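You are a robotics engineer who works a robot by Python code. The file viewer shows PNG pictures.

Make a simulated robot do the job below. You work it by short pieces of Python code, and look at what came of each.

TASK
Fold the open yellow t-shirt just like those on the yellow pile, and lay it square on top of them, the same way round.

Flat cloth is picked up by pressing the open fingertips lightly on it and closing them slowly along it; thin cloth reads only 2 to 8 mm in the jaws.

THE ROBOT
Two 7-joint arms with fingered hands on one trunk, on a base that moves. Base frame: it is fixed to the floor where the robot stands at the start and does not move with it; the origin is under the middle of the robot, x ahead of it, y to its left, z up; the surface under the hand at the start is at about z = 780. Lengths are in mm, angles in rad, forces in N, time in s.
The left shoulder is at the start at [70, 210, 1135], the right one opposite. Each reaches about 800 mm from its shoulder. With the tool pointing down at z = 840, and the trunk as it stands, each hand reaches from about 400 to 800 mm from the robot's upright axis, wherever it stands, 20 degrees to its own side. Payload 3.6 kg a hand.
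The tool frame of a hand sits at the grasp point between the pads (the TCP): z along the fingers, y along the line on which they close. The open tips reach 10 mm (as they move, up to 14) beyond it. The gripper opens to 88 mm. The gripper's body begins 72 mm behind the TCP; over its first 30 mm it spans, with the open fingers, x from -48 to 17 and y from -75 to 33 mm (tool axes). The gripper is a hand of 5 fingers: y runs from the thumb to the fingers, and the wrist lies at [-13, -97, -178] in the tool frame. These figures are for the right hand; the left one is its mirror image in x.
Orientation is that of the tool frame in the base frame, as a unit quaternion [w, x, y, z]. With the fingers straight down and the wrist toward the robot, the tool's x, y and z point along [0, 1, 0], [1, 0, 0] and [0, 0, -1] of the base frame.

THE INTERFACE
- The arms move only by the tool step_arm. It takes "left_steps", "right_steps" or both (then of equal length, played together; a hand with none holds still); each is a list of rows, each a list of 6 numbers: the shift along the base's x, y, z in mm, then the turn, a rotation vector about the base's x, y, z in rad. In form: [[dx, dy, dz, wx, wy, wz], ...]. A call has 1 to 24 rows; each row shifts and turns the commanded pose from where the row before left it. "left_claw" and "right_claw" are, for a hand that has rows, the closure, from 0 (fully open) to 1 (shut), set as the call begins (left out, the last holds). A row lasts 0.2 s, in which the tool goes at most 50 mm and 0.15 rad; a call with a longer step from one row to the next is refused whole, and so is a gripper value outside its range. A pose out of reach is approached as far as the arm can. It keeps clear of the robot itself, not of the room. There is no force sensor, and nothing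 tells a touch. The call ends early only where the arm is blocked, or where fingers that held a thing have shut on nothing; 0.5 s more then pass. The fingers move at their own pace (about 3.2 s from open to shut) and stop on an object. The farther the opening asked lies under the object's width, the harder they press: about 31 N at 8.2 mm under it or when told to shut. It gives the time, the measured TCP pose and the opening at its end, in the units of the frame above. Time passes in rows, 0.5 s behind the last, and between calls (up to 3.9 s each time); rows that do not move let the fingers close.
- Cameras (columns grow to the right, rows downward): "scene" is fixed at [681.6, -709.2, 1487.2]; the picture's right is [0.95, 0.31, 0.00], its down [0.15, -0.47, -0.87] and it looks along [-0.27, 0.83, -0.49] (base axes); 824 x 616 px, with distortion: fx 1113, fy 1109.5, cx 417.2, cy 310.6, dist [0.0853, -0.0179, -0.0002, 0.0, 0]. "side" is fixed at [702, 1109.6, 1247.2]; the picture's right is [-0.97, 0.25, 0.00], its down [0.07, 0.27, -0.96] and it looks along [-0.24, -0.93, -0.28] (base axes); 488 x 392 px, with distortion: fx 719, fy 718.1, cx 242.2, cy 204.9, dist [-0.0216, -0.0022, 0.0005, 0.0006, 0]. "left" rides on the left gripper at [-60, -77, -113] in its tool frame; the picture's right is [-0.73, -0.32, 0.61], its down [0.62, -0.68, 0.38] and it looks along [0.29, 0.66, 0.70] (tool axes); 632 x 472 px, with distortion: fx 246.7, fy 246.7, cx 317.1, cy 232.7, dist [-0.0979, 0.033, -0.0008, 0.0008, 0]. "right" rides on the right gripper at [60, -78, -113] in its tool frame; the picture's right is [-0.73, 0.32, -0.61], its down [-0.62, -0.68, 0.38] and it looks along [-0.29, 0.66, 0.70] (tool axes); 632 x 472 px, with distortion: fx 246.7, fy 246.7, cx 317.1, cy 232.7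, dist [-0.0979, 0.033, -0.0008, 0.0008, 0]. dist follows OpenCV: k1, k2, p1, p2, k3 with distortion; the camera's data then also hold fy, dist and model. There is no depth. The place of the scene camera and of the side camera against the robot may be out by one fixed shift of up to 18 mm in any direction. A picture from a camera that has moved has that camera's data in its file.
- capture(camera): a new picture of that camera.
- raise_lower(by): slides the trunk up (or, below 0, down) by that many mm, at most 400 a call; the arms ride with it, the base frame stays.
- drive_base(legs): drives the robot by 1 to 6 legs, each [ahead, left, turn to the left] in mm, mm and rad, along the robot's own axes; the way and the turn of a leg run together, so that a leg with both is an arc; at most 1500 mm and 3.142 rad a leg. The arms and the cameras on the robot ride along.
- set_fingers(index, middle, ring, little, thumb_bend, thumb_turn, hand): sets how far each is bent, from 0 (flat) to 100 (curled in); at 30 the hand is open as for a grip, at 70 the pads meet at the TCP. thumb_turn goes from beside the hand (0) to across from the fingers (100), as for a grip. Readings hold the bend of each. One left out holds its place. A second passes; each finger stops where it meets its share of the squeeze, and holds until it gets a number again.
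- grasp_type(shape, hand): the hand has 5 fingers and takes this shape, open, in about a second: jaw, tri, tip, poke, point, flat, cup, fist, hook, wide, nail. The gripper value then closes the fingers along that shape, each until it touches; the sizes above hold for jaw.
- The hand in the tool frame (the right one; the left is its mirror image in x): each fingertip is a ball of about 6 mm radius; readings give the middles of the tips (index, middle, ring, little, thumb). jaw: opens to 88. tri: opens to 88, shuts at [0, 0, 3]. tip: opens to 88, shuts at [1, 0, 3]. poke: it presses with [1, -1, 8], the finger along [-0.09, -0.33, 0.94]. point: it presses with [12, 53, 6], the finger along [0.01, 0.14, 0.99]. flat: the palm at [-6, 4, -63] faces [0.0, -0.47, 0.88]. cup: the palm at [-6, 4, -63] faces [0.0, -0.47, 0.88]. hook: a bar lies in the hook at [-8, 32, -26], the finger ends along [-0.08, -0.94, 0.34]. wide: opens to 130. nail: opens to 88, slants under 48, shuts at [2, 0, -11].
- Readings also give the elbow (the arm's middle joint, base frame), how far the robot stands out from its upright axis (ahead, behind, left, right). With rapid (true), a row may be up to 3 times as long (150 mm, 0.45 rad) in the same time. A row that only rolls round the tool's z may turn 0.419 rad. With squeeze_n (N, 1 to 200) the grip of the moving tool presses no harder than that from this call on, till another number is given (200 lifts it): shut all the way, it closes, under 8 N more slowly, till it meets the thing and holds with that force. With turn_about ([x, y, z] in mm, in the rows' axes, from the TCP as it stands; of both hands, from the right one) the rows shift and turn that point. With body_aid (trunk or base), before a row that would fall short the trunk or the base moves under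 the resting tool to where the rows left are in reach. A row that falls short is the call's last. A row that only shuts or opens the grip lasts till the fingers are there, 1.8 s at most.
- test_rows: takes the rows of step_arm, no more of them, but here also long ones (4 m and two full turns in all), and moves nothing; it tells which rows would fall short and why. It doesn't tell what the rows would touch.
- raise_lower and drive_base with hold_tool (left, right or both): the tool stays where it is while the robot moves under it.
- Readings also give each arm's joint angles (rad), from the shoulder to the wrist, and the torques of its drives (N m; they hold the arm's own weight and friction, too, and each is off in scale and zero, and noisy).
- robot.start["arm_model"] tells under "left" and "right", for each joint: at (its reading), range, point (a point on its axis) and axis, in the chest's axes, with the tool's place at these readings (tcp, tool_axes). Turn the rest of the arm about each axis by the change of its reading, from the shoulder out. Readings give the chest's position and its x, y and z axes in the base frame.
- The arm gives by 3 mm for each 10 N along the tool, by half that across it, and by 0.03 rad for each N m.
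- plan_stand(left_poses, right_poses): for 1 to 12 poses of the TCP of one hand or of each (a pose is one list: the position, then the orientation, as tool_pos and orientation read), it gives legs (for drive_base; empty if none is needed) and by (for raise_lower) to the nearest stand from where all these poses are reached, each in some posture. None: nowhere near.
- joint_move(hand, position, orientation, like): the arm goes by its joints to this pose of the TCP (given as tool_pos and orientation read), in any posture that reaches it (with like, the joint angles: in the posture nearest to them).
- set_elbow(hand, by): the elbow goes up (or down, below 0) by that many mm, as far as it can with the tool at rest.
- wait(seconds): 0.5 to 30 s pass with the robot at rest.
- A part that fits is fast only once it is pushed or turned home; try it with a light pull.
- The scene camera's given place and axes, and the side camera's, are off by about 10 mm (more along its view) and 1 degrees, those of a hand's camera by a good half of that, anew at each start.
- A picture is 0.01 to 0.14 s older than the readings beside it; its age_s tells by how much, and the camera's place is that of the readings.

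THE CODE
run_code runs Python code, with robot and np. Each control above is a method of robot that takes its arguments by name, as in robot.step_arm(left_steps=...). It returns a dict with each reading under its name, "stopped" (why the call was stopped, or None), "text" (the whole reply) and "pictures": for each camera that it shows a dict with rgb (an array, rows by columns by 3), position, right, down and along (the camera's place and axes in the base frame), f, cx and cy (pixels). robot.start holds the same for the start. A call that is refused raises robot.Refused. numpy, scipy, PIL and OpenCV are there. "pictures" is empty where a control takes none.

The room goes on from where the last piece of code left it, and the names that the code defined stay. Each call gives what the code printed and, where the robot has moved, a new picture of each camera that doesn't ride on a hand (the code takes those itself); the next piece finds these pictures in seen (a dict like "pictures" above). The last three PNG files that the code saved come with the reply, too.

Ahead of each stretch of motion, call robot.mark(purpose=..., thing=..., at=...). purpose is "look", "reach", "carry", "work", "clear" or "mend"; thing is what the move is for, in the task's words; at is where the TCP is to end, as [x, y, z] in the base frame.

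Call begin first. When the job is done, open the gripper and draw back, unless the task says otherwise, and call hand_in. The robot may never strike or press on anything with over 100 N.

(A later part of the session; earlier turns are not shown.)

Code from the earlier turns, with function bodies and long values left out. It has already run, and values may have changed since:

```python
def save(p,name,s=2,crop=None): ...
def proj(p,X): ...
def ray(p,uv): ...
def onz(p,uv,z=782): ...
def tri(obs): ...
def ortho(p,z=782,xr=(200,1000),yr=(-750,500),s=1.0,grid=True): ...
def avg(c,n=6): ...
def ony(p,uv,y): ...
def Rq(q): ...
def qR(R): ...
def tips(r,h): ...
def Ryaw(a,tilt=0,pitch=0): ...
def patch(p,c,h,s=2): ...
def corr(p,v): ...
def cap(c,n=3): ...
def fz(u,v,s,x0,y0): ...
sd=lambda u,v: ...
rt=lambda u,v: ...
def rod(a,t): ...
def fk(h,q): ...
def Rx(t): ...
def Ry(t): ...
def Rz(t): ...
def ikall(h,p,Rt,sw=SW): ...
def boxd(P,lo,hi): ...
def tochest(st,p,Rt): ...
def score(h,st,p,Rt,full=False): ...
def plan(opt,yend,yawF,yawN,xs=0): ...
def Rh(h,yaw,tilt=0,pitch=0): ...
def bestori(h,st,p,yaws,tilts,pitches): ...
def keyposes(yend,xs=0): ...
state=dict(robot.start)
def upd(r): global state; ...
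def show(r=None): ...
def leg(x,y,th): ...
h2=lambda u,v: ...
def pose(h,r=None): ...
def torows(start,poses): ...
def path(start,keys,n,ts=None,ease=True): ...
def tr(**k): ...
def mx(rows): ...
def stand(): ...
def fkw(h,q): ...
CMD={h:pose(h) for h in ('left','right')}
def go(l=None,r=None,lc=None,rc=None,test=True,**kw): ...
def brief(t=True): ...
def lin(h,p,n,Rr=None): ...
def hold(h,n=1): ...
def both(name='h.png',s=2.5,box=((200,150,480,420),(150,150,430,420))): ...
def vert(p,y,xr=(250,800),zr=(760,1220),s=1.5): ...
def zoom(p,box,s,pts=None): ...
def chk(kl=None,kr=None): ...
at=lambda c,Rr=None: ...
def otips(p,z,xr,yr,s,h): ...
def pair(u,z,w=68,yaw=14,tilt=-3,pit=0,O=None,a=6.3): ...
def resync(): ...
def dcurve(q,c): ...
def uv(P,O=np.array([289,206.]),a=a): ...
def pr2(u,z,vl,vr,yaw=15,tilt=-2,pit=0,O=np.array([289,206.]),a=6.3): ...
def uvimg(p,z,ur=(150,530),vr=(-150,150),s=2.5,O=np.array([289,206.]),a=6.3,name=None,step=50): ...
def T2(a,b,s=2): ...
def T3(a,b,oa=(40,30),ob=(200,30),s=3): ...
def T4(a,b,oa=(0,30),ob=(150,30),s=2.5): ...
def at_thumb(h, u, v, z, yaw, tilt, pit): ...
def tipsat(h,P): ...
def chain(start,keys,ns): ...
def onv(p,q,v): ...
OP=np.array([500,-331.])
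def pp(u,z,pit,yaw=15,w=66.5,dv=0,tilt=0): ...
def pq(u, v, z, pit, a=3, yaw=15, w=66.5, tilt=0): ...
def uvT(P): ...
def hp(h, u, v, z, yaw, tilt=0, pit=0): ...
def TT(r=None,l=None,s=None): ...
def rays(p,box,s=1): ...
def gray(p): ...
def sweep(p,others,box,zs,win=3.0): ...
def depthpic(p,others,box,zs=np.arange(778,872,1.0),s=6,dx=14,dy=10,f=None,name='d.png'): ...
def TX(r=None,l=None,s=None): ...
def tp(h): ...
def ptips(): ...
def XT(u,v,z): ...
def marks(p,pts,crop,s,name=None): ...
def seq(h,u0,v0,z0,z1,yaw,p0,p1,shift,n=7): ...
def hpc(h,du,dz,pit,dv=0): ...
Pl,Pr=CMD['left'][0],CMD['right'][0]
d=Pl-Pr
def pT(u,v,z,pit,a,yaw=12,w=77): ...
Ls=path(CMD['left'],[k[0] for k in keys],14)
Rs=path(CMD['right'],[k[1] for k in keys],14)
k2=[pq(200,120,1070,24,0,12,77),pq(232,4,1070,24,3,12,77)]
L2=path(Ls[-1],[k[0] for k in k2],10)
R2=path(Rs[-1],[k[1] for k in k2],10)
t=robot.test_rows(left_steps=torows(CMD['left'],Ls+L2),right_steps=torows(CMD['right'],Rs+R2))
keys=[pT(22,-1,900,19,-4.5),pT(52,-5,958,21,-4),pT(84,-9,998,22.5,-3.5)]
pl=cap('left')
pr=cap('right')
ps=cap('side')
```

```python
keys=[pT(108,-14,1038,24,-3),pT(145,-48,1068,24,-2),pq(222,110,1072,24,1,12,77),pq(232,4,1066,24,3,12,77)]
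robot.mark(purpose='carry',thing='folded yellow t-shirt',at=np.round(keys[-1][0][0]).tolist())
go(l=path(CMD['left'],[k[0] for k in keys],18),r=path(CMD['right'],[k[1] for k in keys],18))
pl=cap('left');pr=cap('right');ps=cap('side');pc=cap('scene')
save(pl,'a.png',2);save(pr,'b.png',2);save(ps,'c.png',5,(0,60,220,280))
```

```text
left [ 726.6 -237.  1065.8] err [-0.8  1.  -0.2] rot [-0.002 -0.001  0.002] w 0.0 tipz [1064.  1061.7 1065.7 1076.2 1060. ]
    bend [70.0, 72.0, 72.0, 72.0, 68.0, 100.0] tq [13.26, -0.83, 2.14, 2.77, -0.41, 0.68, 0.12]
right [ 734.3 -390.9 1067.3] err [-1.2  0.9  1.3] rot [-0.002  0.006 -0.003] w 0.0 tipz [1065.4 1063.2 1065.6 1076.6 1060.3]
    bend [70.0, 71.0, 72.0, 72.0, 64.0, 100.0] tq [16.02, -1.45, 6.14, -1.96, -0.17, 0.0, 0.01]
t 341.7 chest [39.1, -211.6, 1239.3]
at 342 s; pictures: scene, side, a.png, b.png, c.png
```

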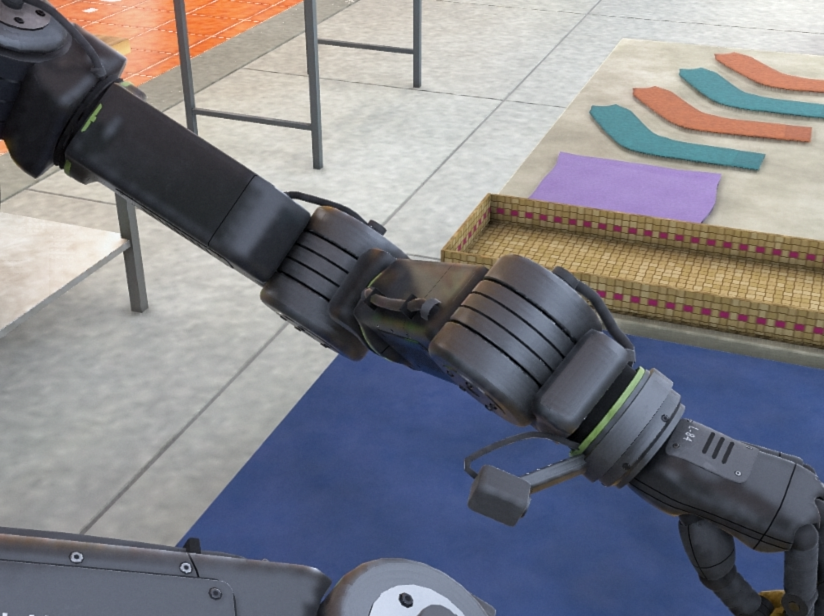

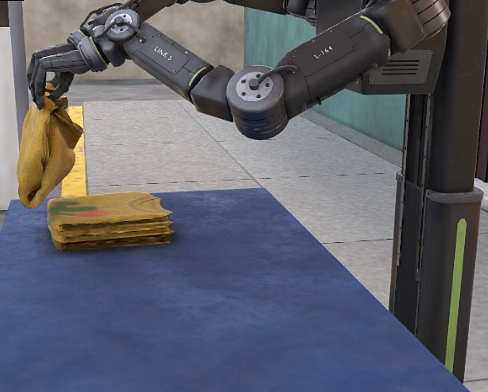

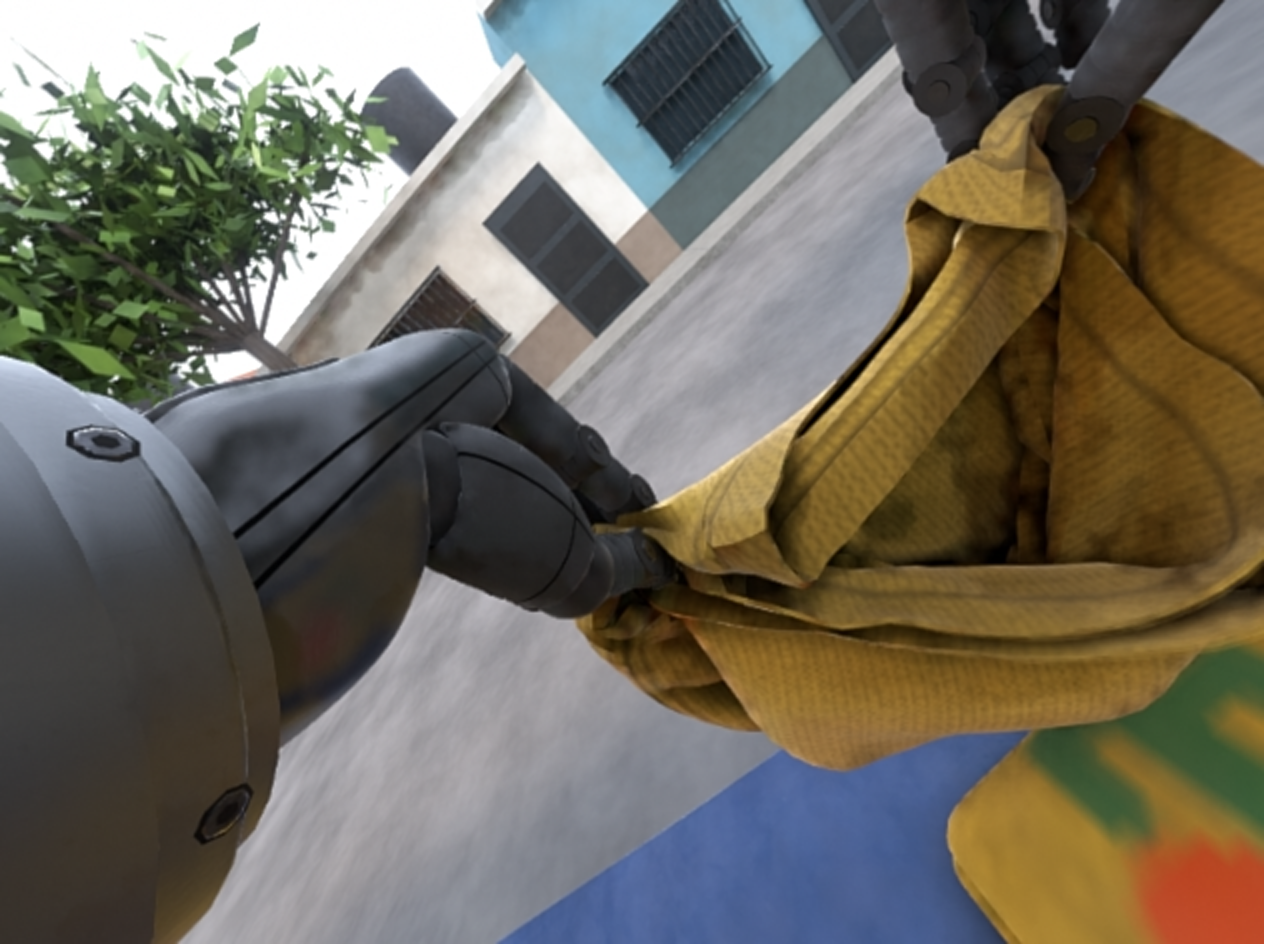

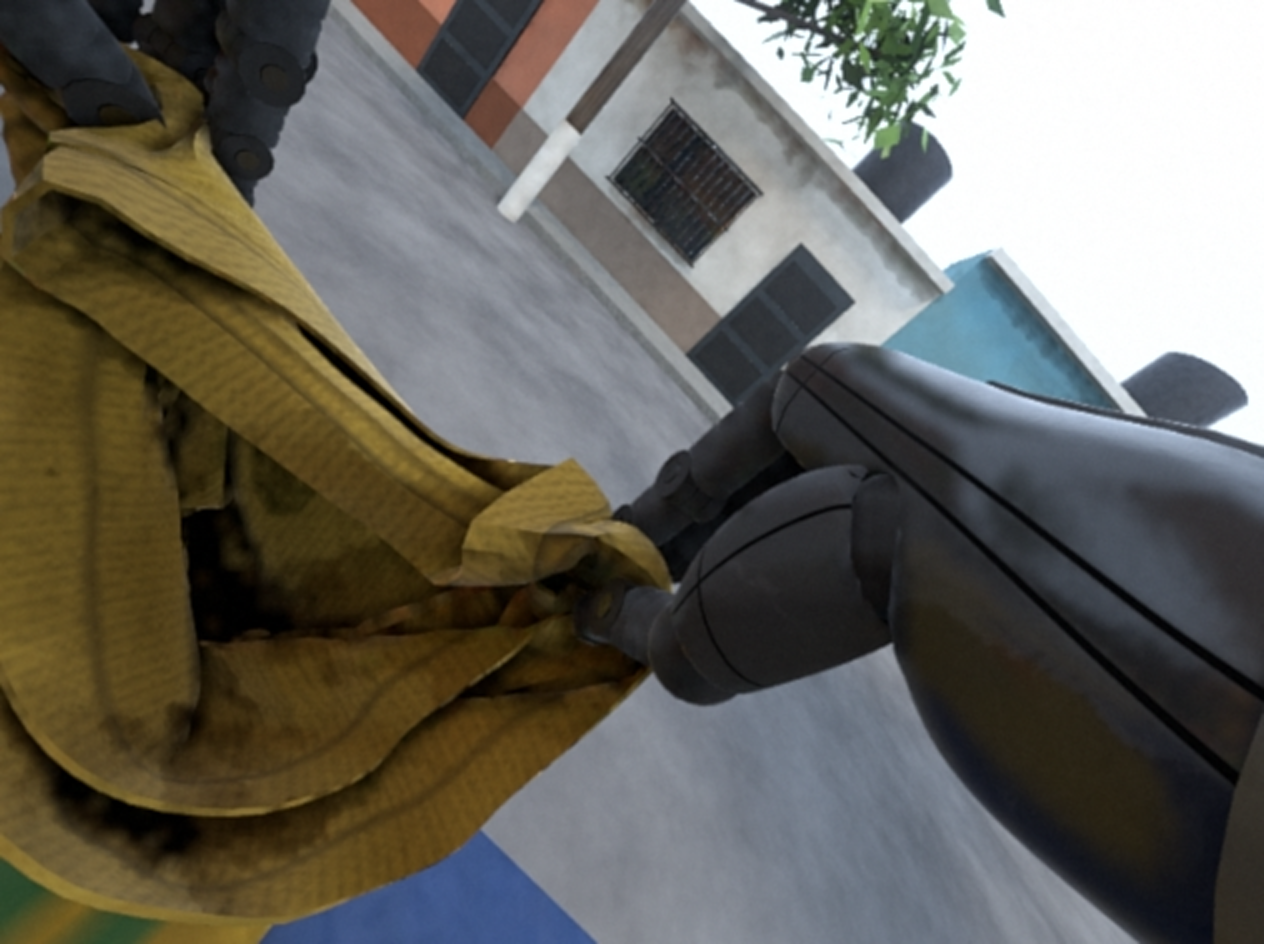

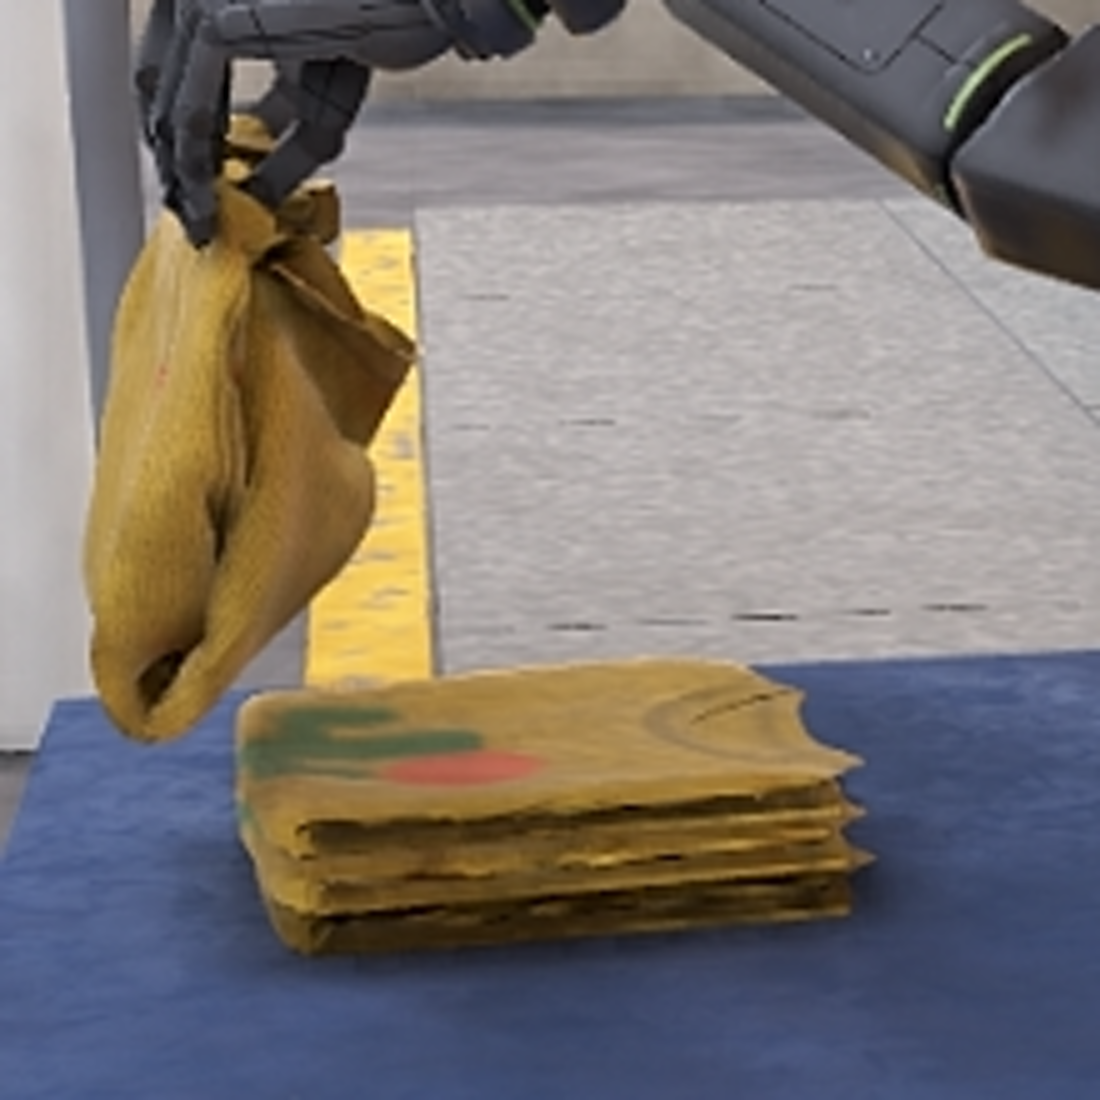

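```python
def XP(u,v,z):
    ar=np.radians(3); return np.r_[OP+u*np.array([np.cos(ar),np.sin(ar)])+v*np.array([-np.sin(ar),np.cos(ar)]),z]
def uvP(P): return uv(P,OP,np.radians(3))
def onv(p,px,v):
    d=ray(p,[px])[0];o=np.array(p['position']);ar=np.radians(3);ev=np.array([-np.sin(ar),np.cos(ar),0])
    t=(v-(o-np.r_[OP,0])@ev)/(d@ev);X=o+t*d;return np.round(np.r_[uvP(X),X[2]],1)
def c5(x,y): return (x/5-0.5+0,y/5-0.5+60)
for nm,(x,y),v in [('bottom',(145,742),100),('loop',(165,680),100),('far bulge',(85,560),0),('far bulge r',(92,660),-90),('spout',(417,352),0),('kink',(375,480),40),('pileFL',(297,835),103),('pileFR',(240,705),-89),('pile tipL',(862,763),52),('pile NL',(838,785),97),('finger',(200,235),95)]:
    print(nm,onv(ps,c5(x,y),v))
print([np.round(np.r_[uvP(t),t[2]],1).tolist() for t in tips(state,'left')])
ps2=cap('side');save(ps2,'c.png',5,(0,60,220,280))
```

```text
bottom [268.5 100.  873.1]
loop [259.6 100.  896.2]
far bulge [284.6  -0.  920.5]
far bulge r [285.6 -90.  856.7]
spout [152.4   0.  995.8]
kink [174.8  40.  953.8]
pileFL [216.4 103.  832.9]
pileFR [227.  -89.  832.5]
pile tipL [-11.6  52.  826.3]
pile NL [  7.7  97.  832. ]
finger [ 235.2   95.  1059.3]
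[[233.7, 75.5, 1064.0], [234.6, 90.8, 1061.7], [235.3, 105.4, 1065.7], [233.8, 118.6, 1076.2], [223.6, 83.7, 1060.0]]
at 342 s; pictures: c.png
```

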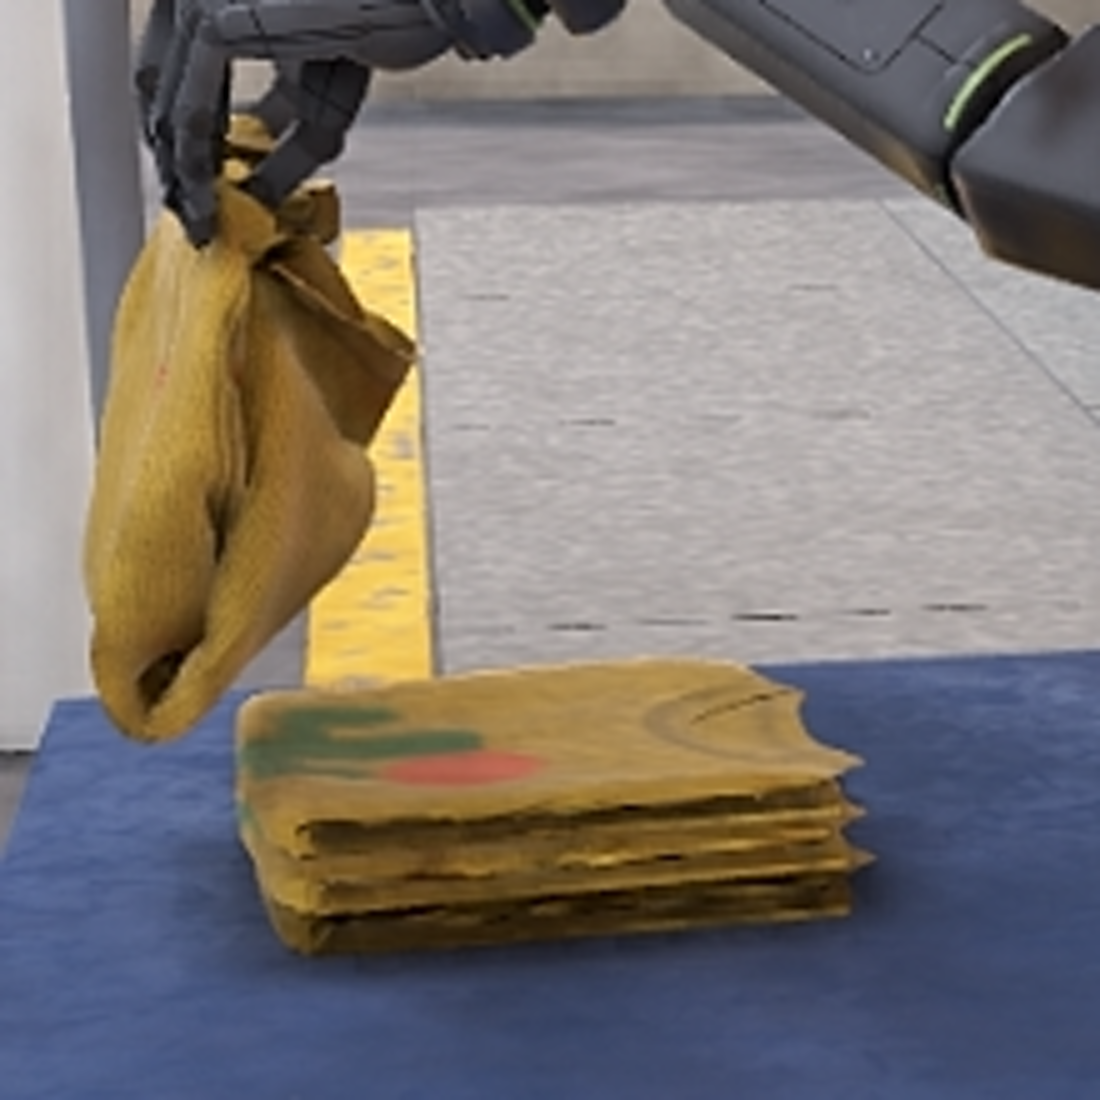

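```python
def PQ(u,v,z,pit,a=3,w=77): return pq(u,v,z,pit,a,12,w)
def gopair(keys,n,**kw): go(l=path(CMD['left'],[k[0] for k in keys],n),r=path(CMD['right'],[k[1] for k in keys],n),**kw)
keys=[PQ(208,4,1052,24),PQ(194,4,1030,23)]
robot.mark(purpose='carry',thing='folded yellow t-shirt',at=np.round(keys[-1][0][0]).tolist())
gopair(keys,7)
pl=cap('left');pr=cap('right');ps=cap('side')
save(pl,'a.png',2);save(pr,'b.png',2);save(ps,'c.png',5,(0,60,220,280))
```

```text
left [ 688.4 -238.9 1029.8] err [-1.1  1.1 -0.2] rot [-0.001 -0.004  0.002] w 0.0 tipz [1027.9 1025.7 1029.8 1040.3 1024.1]
    bend [70.0, 72.0, 72.0, 72.0, 68.0, 100.0] tq [12.18, -0.66, 2.56, 2.9, -0.38, 0.66, 0.08]
right [ 695.9 -392.7 1031.2] err [-1.7  1.   1.2] rot [0.002 0.004 0.005] w 0.0 tipz [1029.3 1027.  1029.4 1040.4 1024.3]
    bend [70.0, 71.0, 72.0, 72.0, 64.0, 100.0] tq [15.74, -0.65, 7.0, -1.45, -0.22, 0.15, -0.08]
t 343.9 chest [38.8, -211.7, 1239.6]
at 344 s; pictures: scene, side, a.png, b.png, c.png
```

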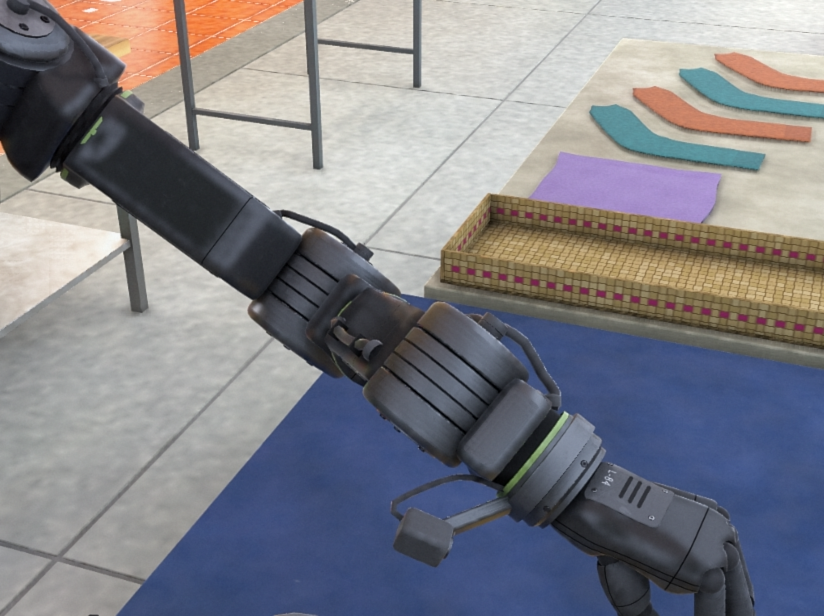

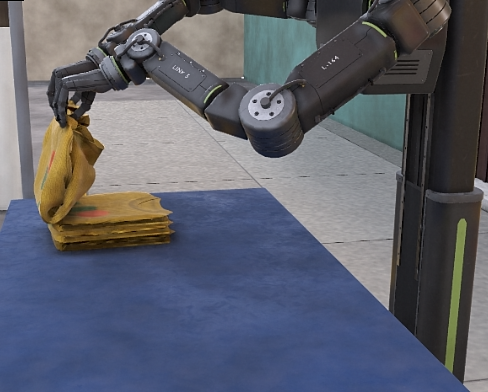

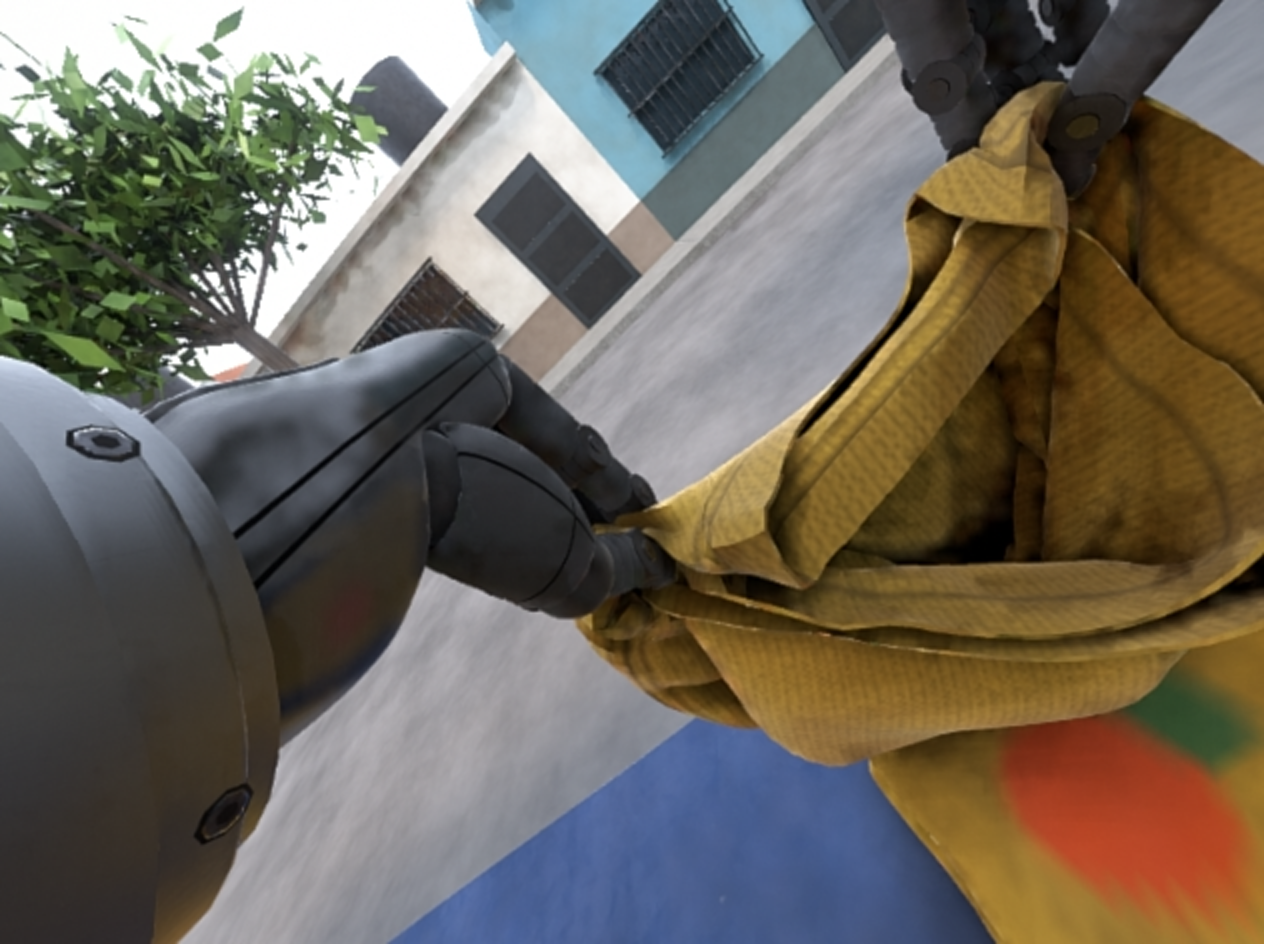

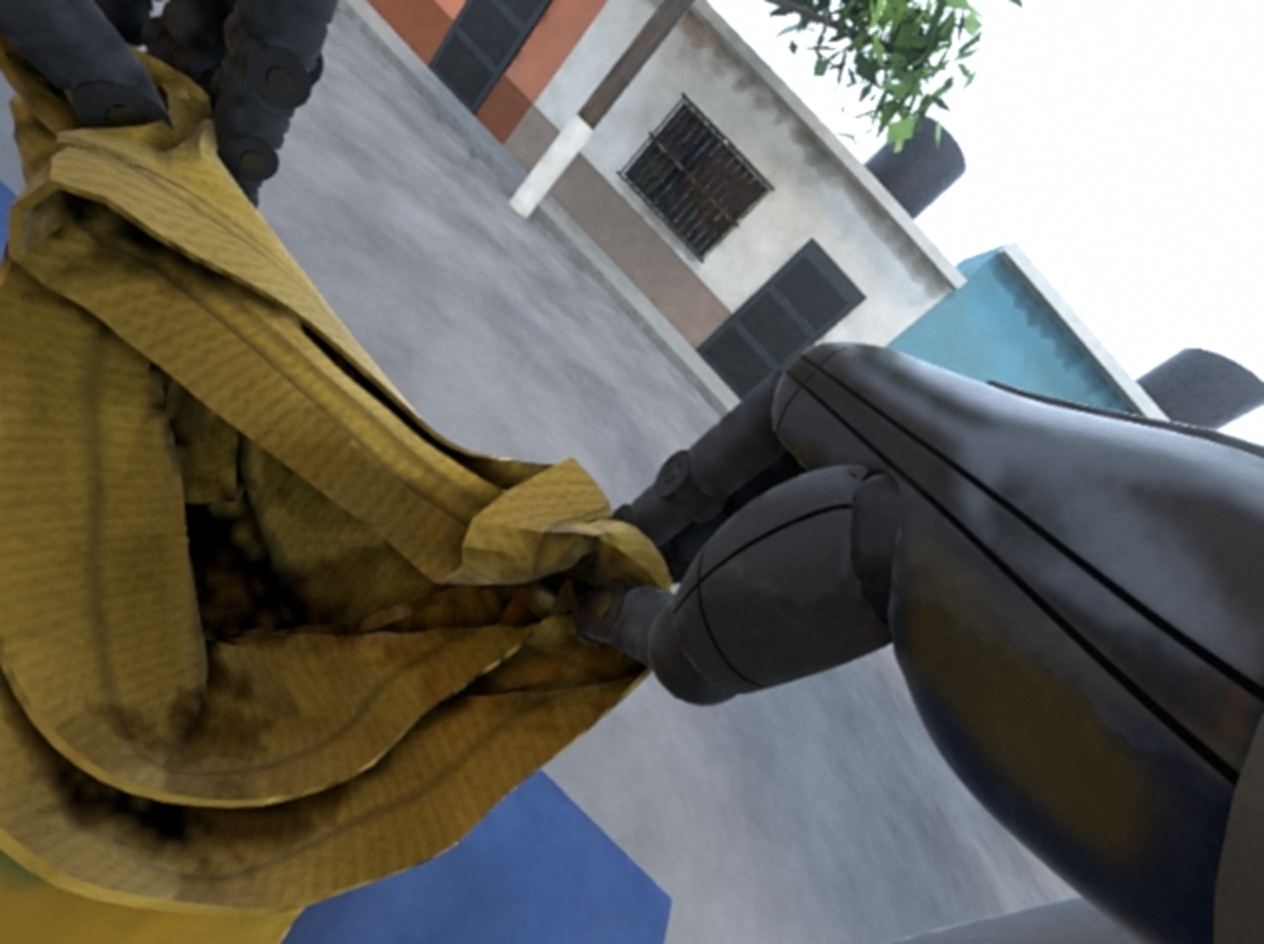

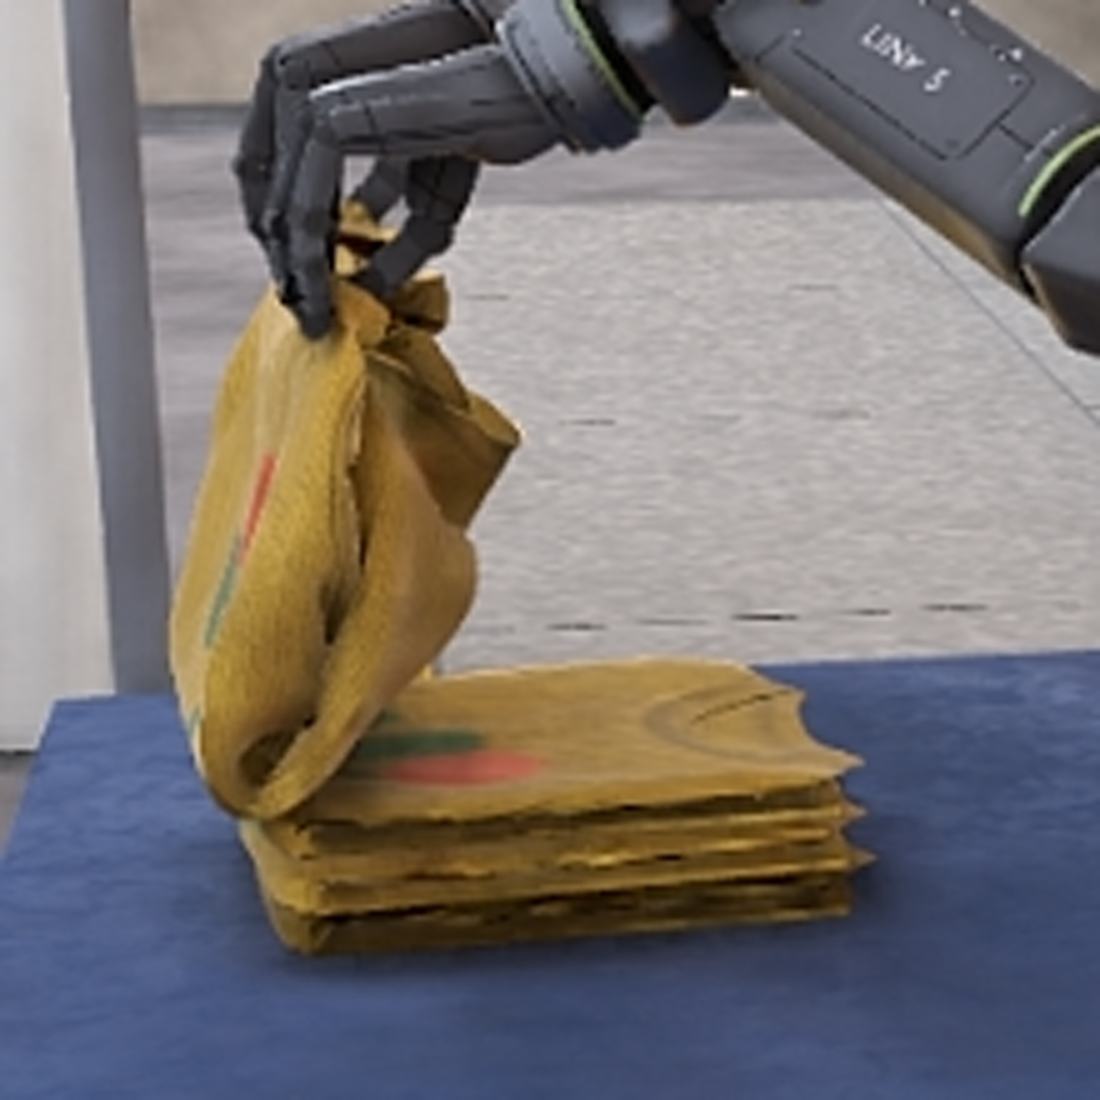

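```python
for nm,(x,y),v in [('bottom',(255,820),100),('loop',(270,760),100),('far bulge',(170,650),-90),('spout',(522,438),0),('kink',(477,570),40)]:
    print(nm,onv(ps,c5(x,y),v))
keys=[PQ(158,3.5,1010,22),PQ(116,3,978,20)]
robot.mark(purpose='carry',thing='folded yellow t-shirt',at=np.round(keys[-1][0][0]).tolist())
gopair(keys,8)
pl=cap('left');pr=cap('right');ps=cap('side')
save(pl,'a.png',2);save(pr,'b.png',2);save(ps,'c.png',5,(0,60,220,280))
```

```text
bottom [231.2 100.  839.3]
loop [224.1 100.  862.2]
far bulge [253.8 -90.  858.5]
spout [113.   -0.  958.7]
kink [137.7  40.  915.3]
left [ 610.4 -243.9  977.8] err [-1.3  1.1 -0.2] rot [ 0.003  0.004 -0.002] w 0.0 tipz [975.7 973.7 977.9 988.7 972.6]
    bend [70.0, 71.0, 72.0, 72.0, 68.0, 100.0] tq [10.63, -1.12, 2.14, 2.91, -0.33, 0.47, 0.06]
right [ 618.2 -398.3  979.4] err [-1.5  0.5  1.4] rot [0.002 0.005 0.002] w 0.0 tipz [977.3 975.1 977.6 988.8 973.1]
    bend [71.0, 71.0, 72.0, 72.0, 64.0, 100.0] tq [13.36, -0.33, 6.21, 0.27, -0.23, 0.1, -0.11]
t 346.0 chest [38.2, -211.9, 1239.0]
at 347 s; pictures: scene, side, a.png, b.png, c.png
```

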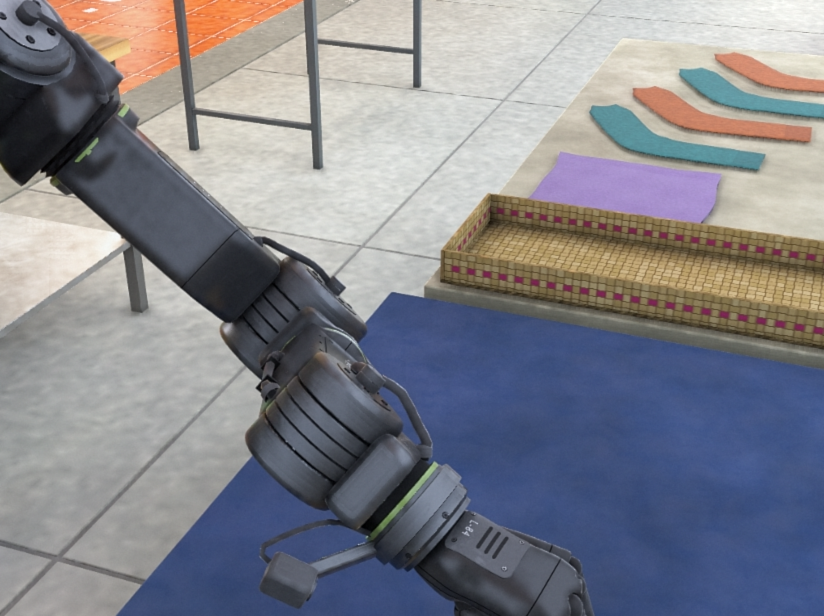

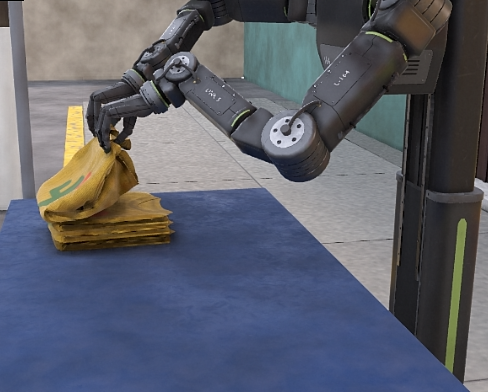

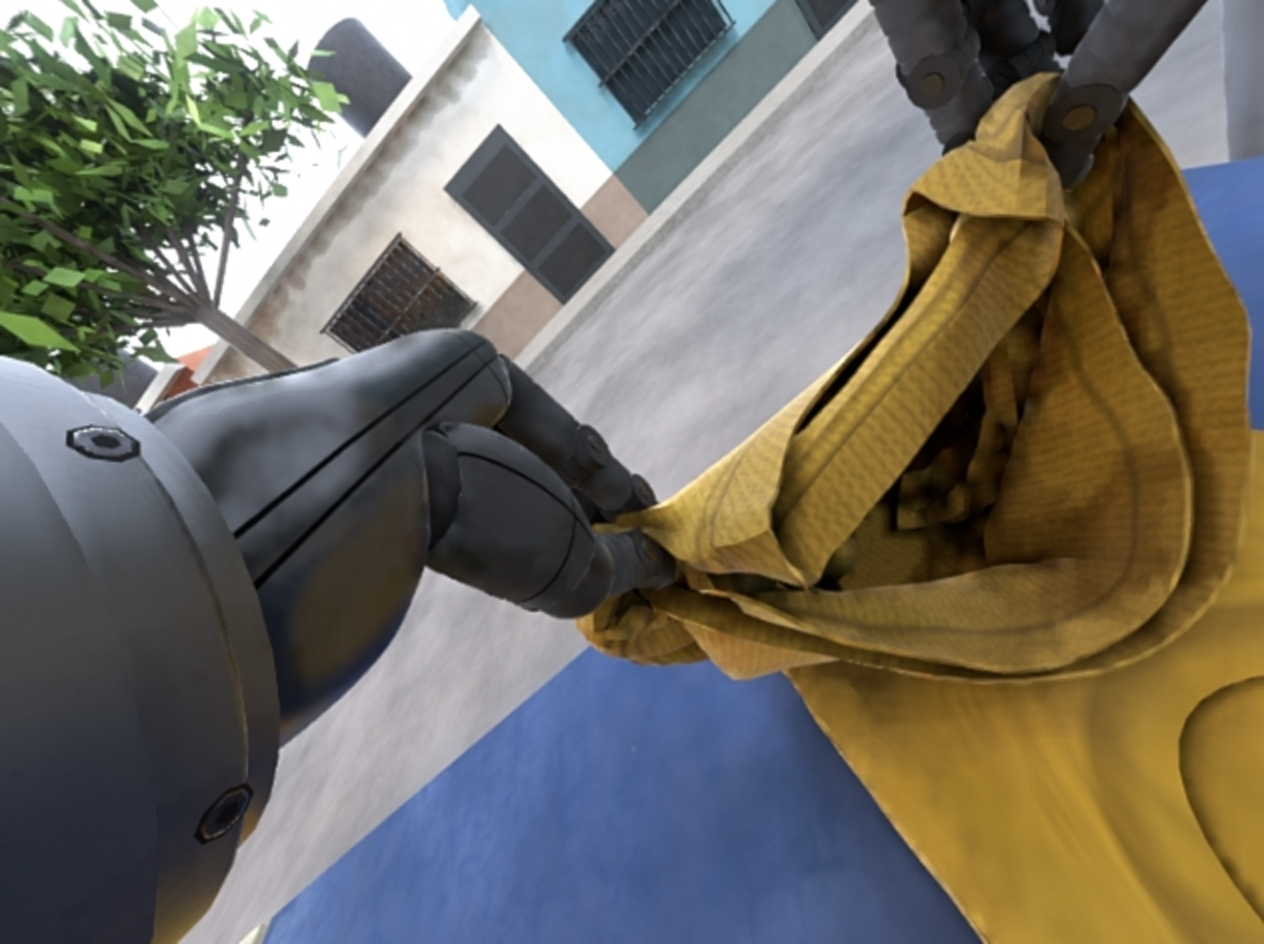

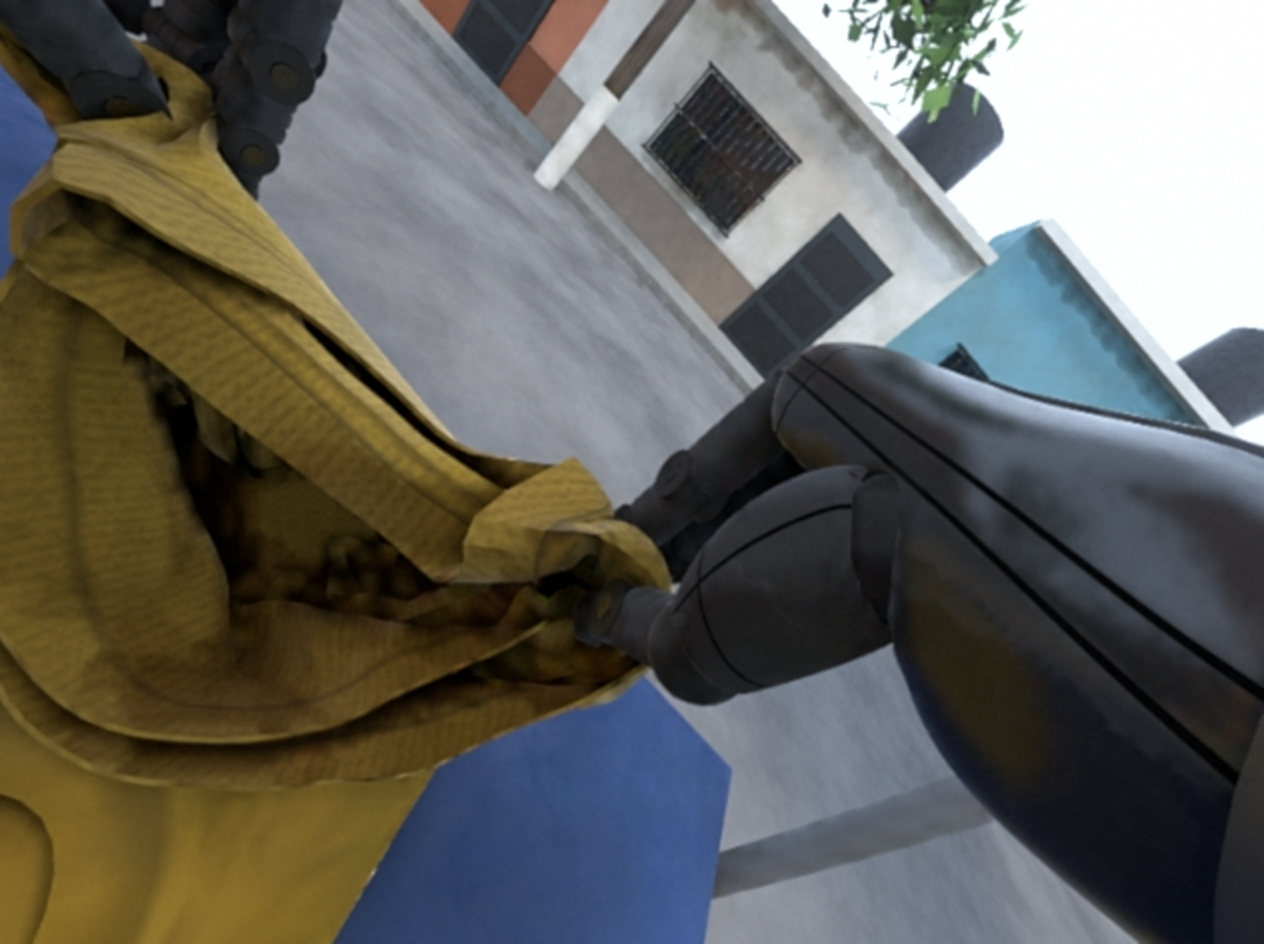

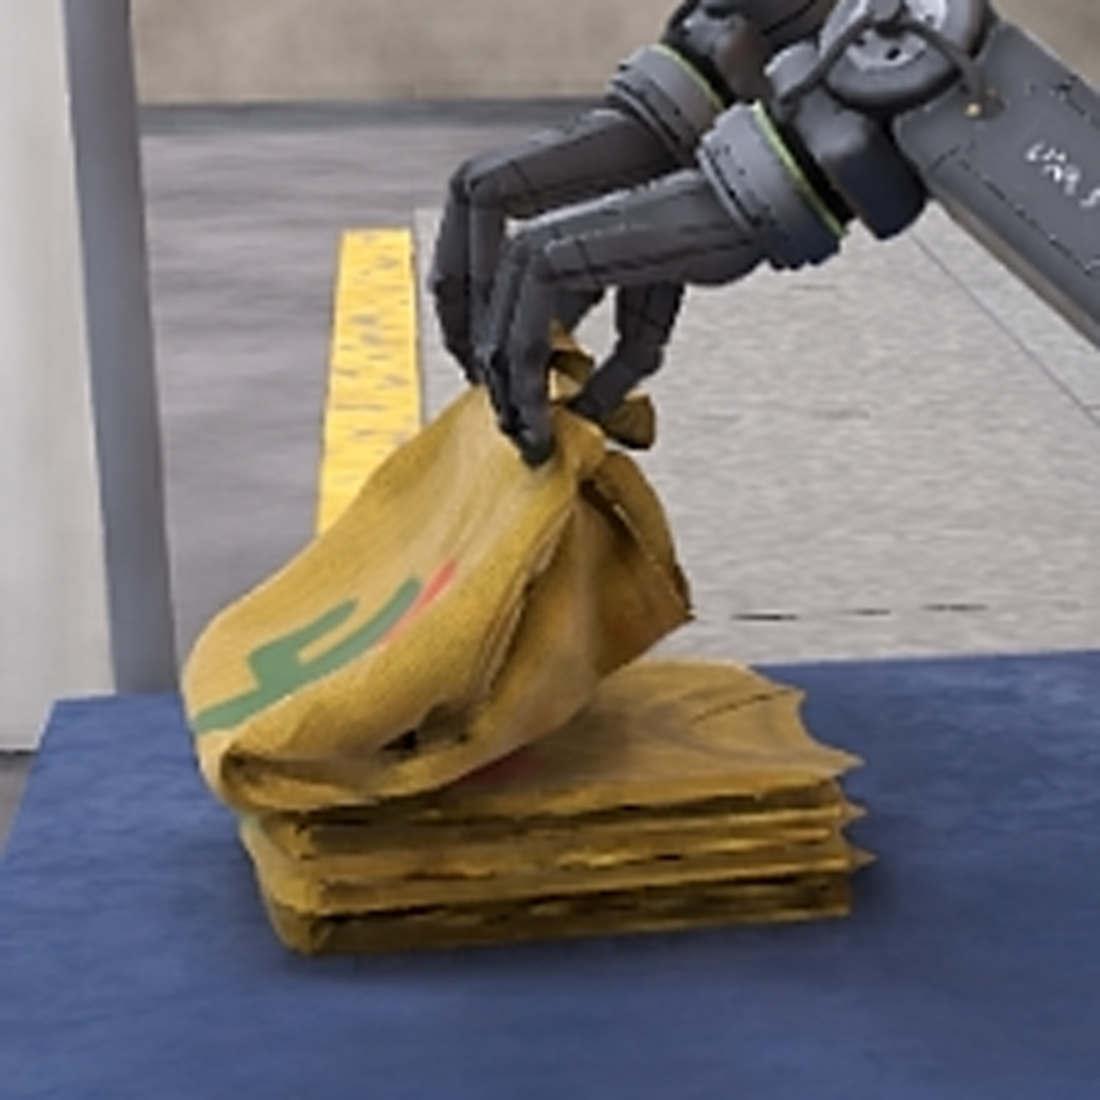

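```python
for nm,(x,y),v in [('bottom',(245,812),100),('farL',(215,770),100),('far mid',(190,720),0),('farR',(185,675),-90),('spout',(692,615),0),('kink',(590,700),40),('cactus base',(195,722),0)]:
    print(nm,onv(ps,c5(x,y),v))
Z,Q,P=depthpic(pl,[pr],(380,100,632,360),zs=np.arange(825,1000,1.5),s=4,dx=18,dy=13,f=uvP,name='d.png')
```

```text
bottom [234.6 100.  842.8]
farL [244.3 100.  860.1]
far mid [249.8  -0.  852.4]
farR [248.5 -90.  847.2]
spout [ 47.3  -0.  880.4]
kink [ 96.   40.  858.7]
cactus base [247.9  -0.  851.4]
at 347 s; pictures: d.png
```

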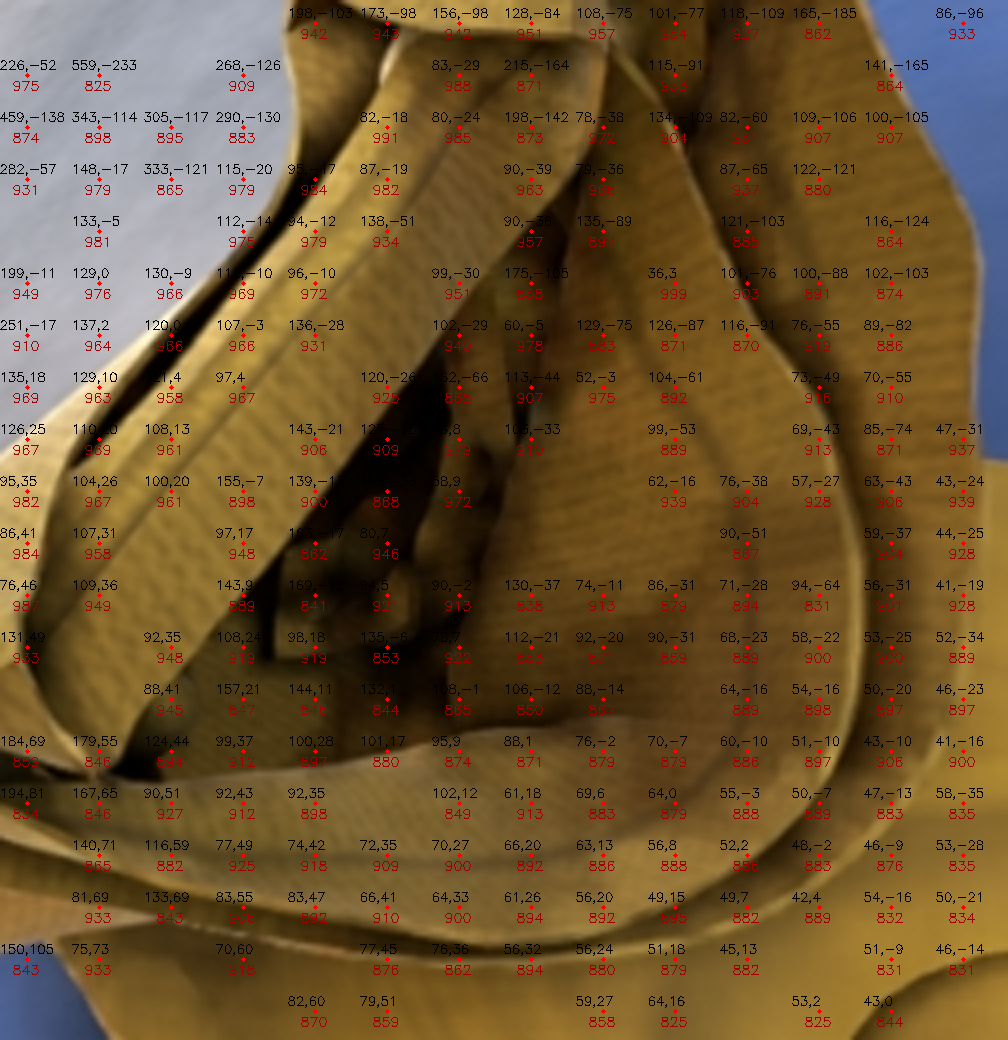

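```python
keys=[PQ(76,1,960,18),PQ(53,-1,922,16)]
robot.mark(purpose='carry',thing='folded yellow t-shirt',at=np.round(keys[-1][0][0]).tolist())
gopair(keys,8)
pl=cap('left');pr=cap('right');ps=cap('side')
save(pl,'a.png',2);save(pr,'b.png',2);save(ps,'c.png',5,(0,60,220,280))
```

```text
left [ 547.4 -251.4  922. ] err [-1.5  0.9  0. ] rot [ 0.005 -0.    -0.004] w 0.0 tipz [919.6 917.8 922.2 933.3 917.9]
    bend [70.0, 71.0, 72.0, 72.0, 68.0, 100.0] tq [7.99, -0.82, 1.43, 3.76, -0.37, 0.55, 0.13]
right [ 555.3 -406.1  923.7] err [-1.7  0.   1.7] rot [0.004 0.003 0.002] w 0.0 tipz [921.5 919.2 922.  933.3 918.2]
    bend [71.0, 71.0, 72.0, 72.0, 64.0, 100.0] tq [11.09, 0.46, 6.0, 1.37, -0.32, 0.01, -0.01]
t 348.7 chest [37.7, -212.0, 1238.7]
at 350 s; pictures: scene, side, a.png, b.png, c.png
```

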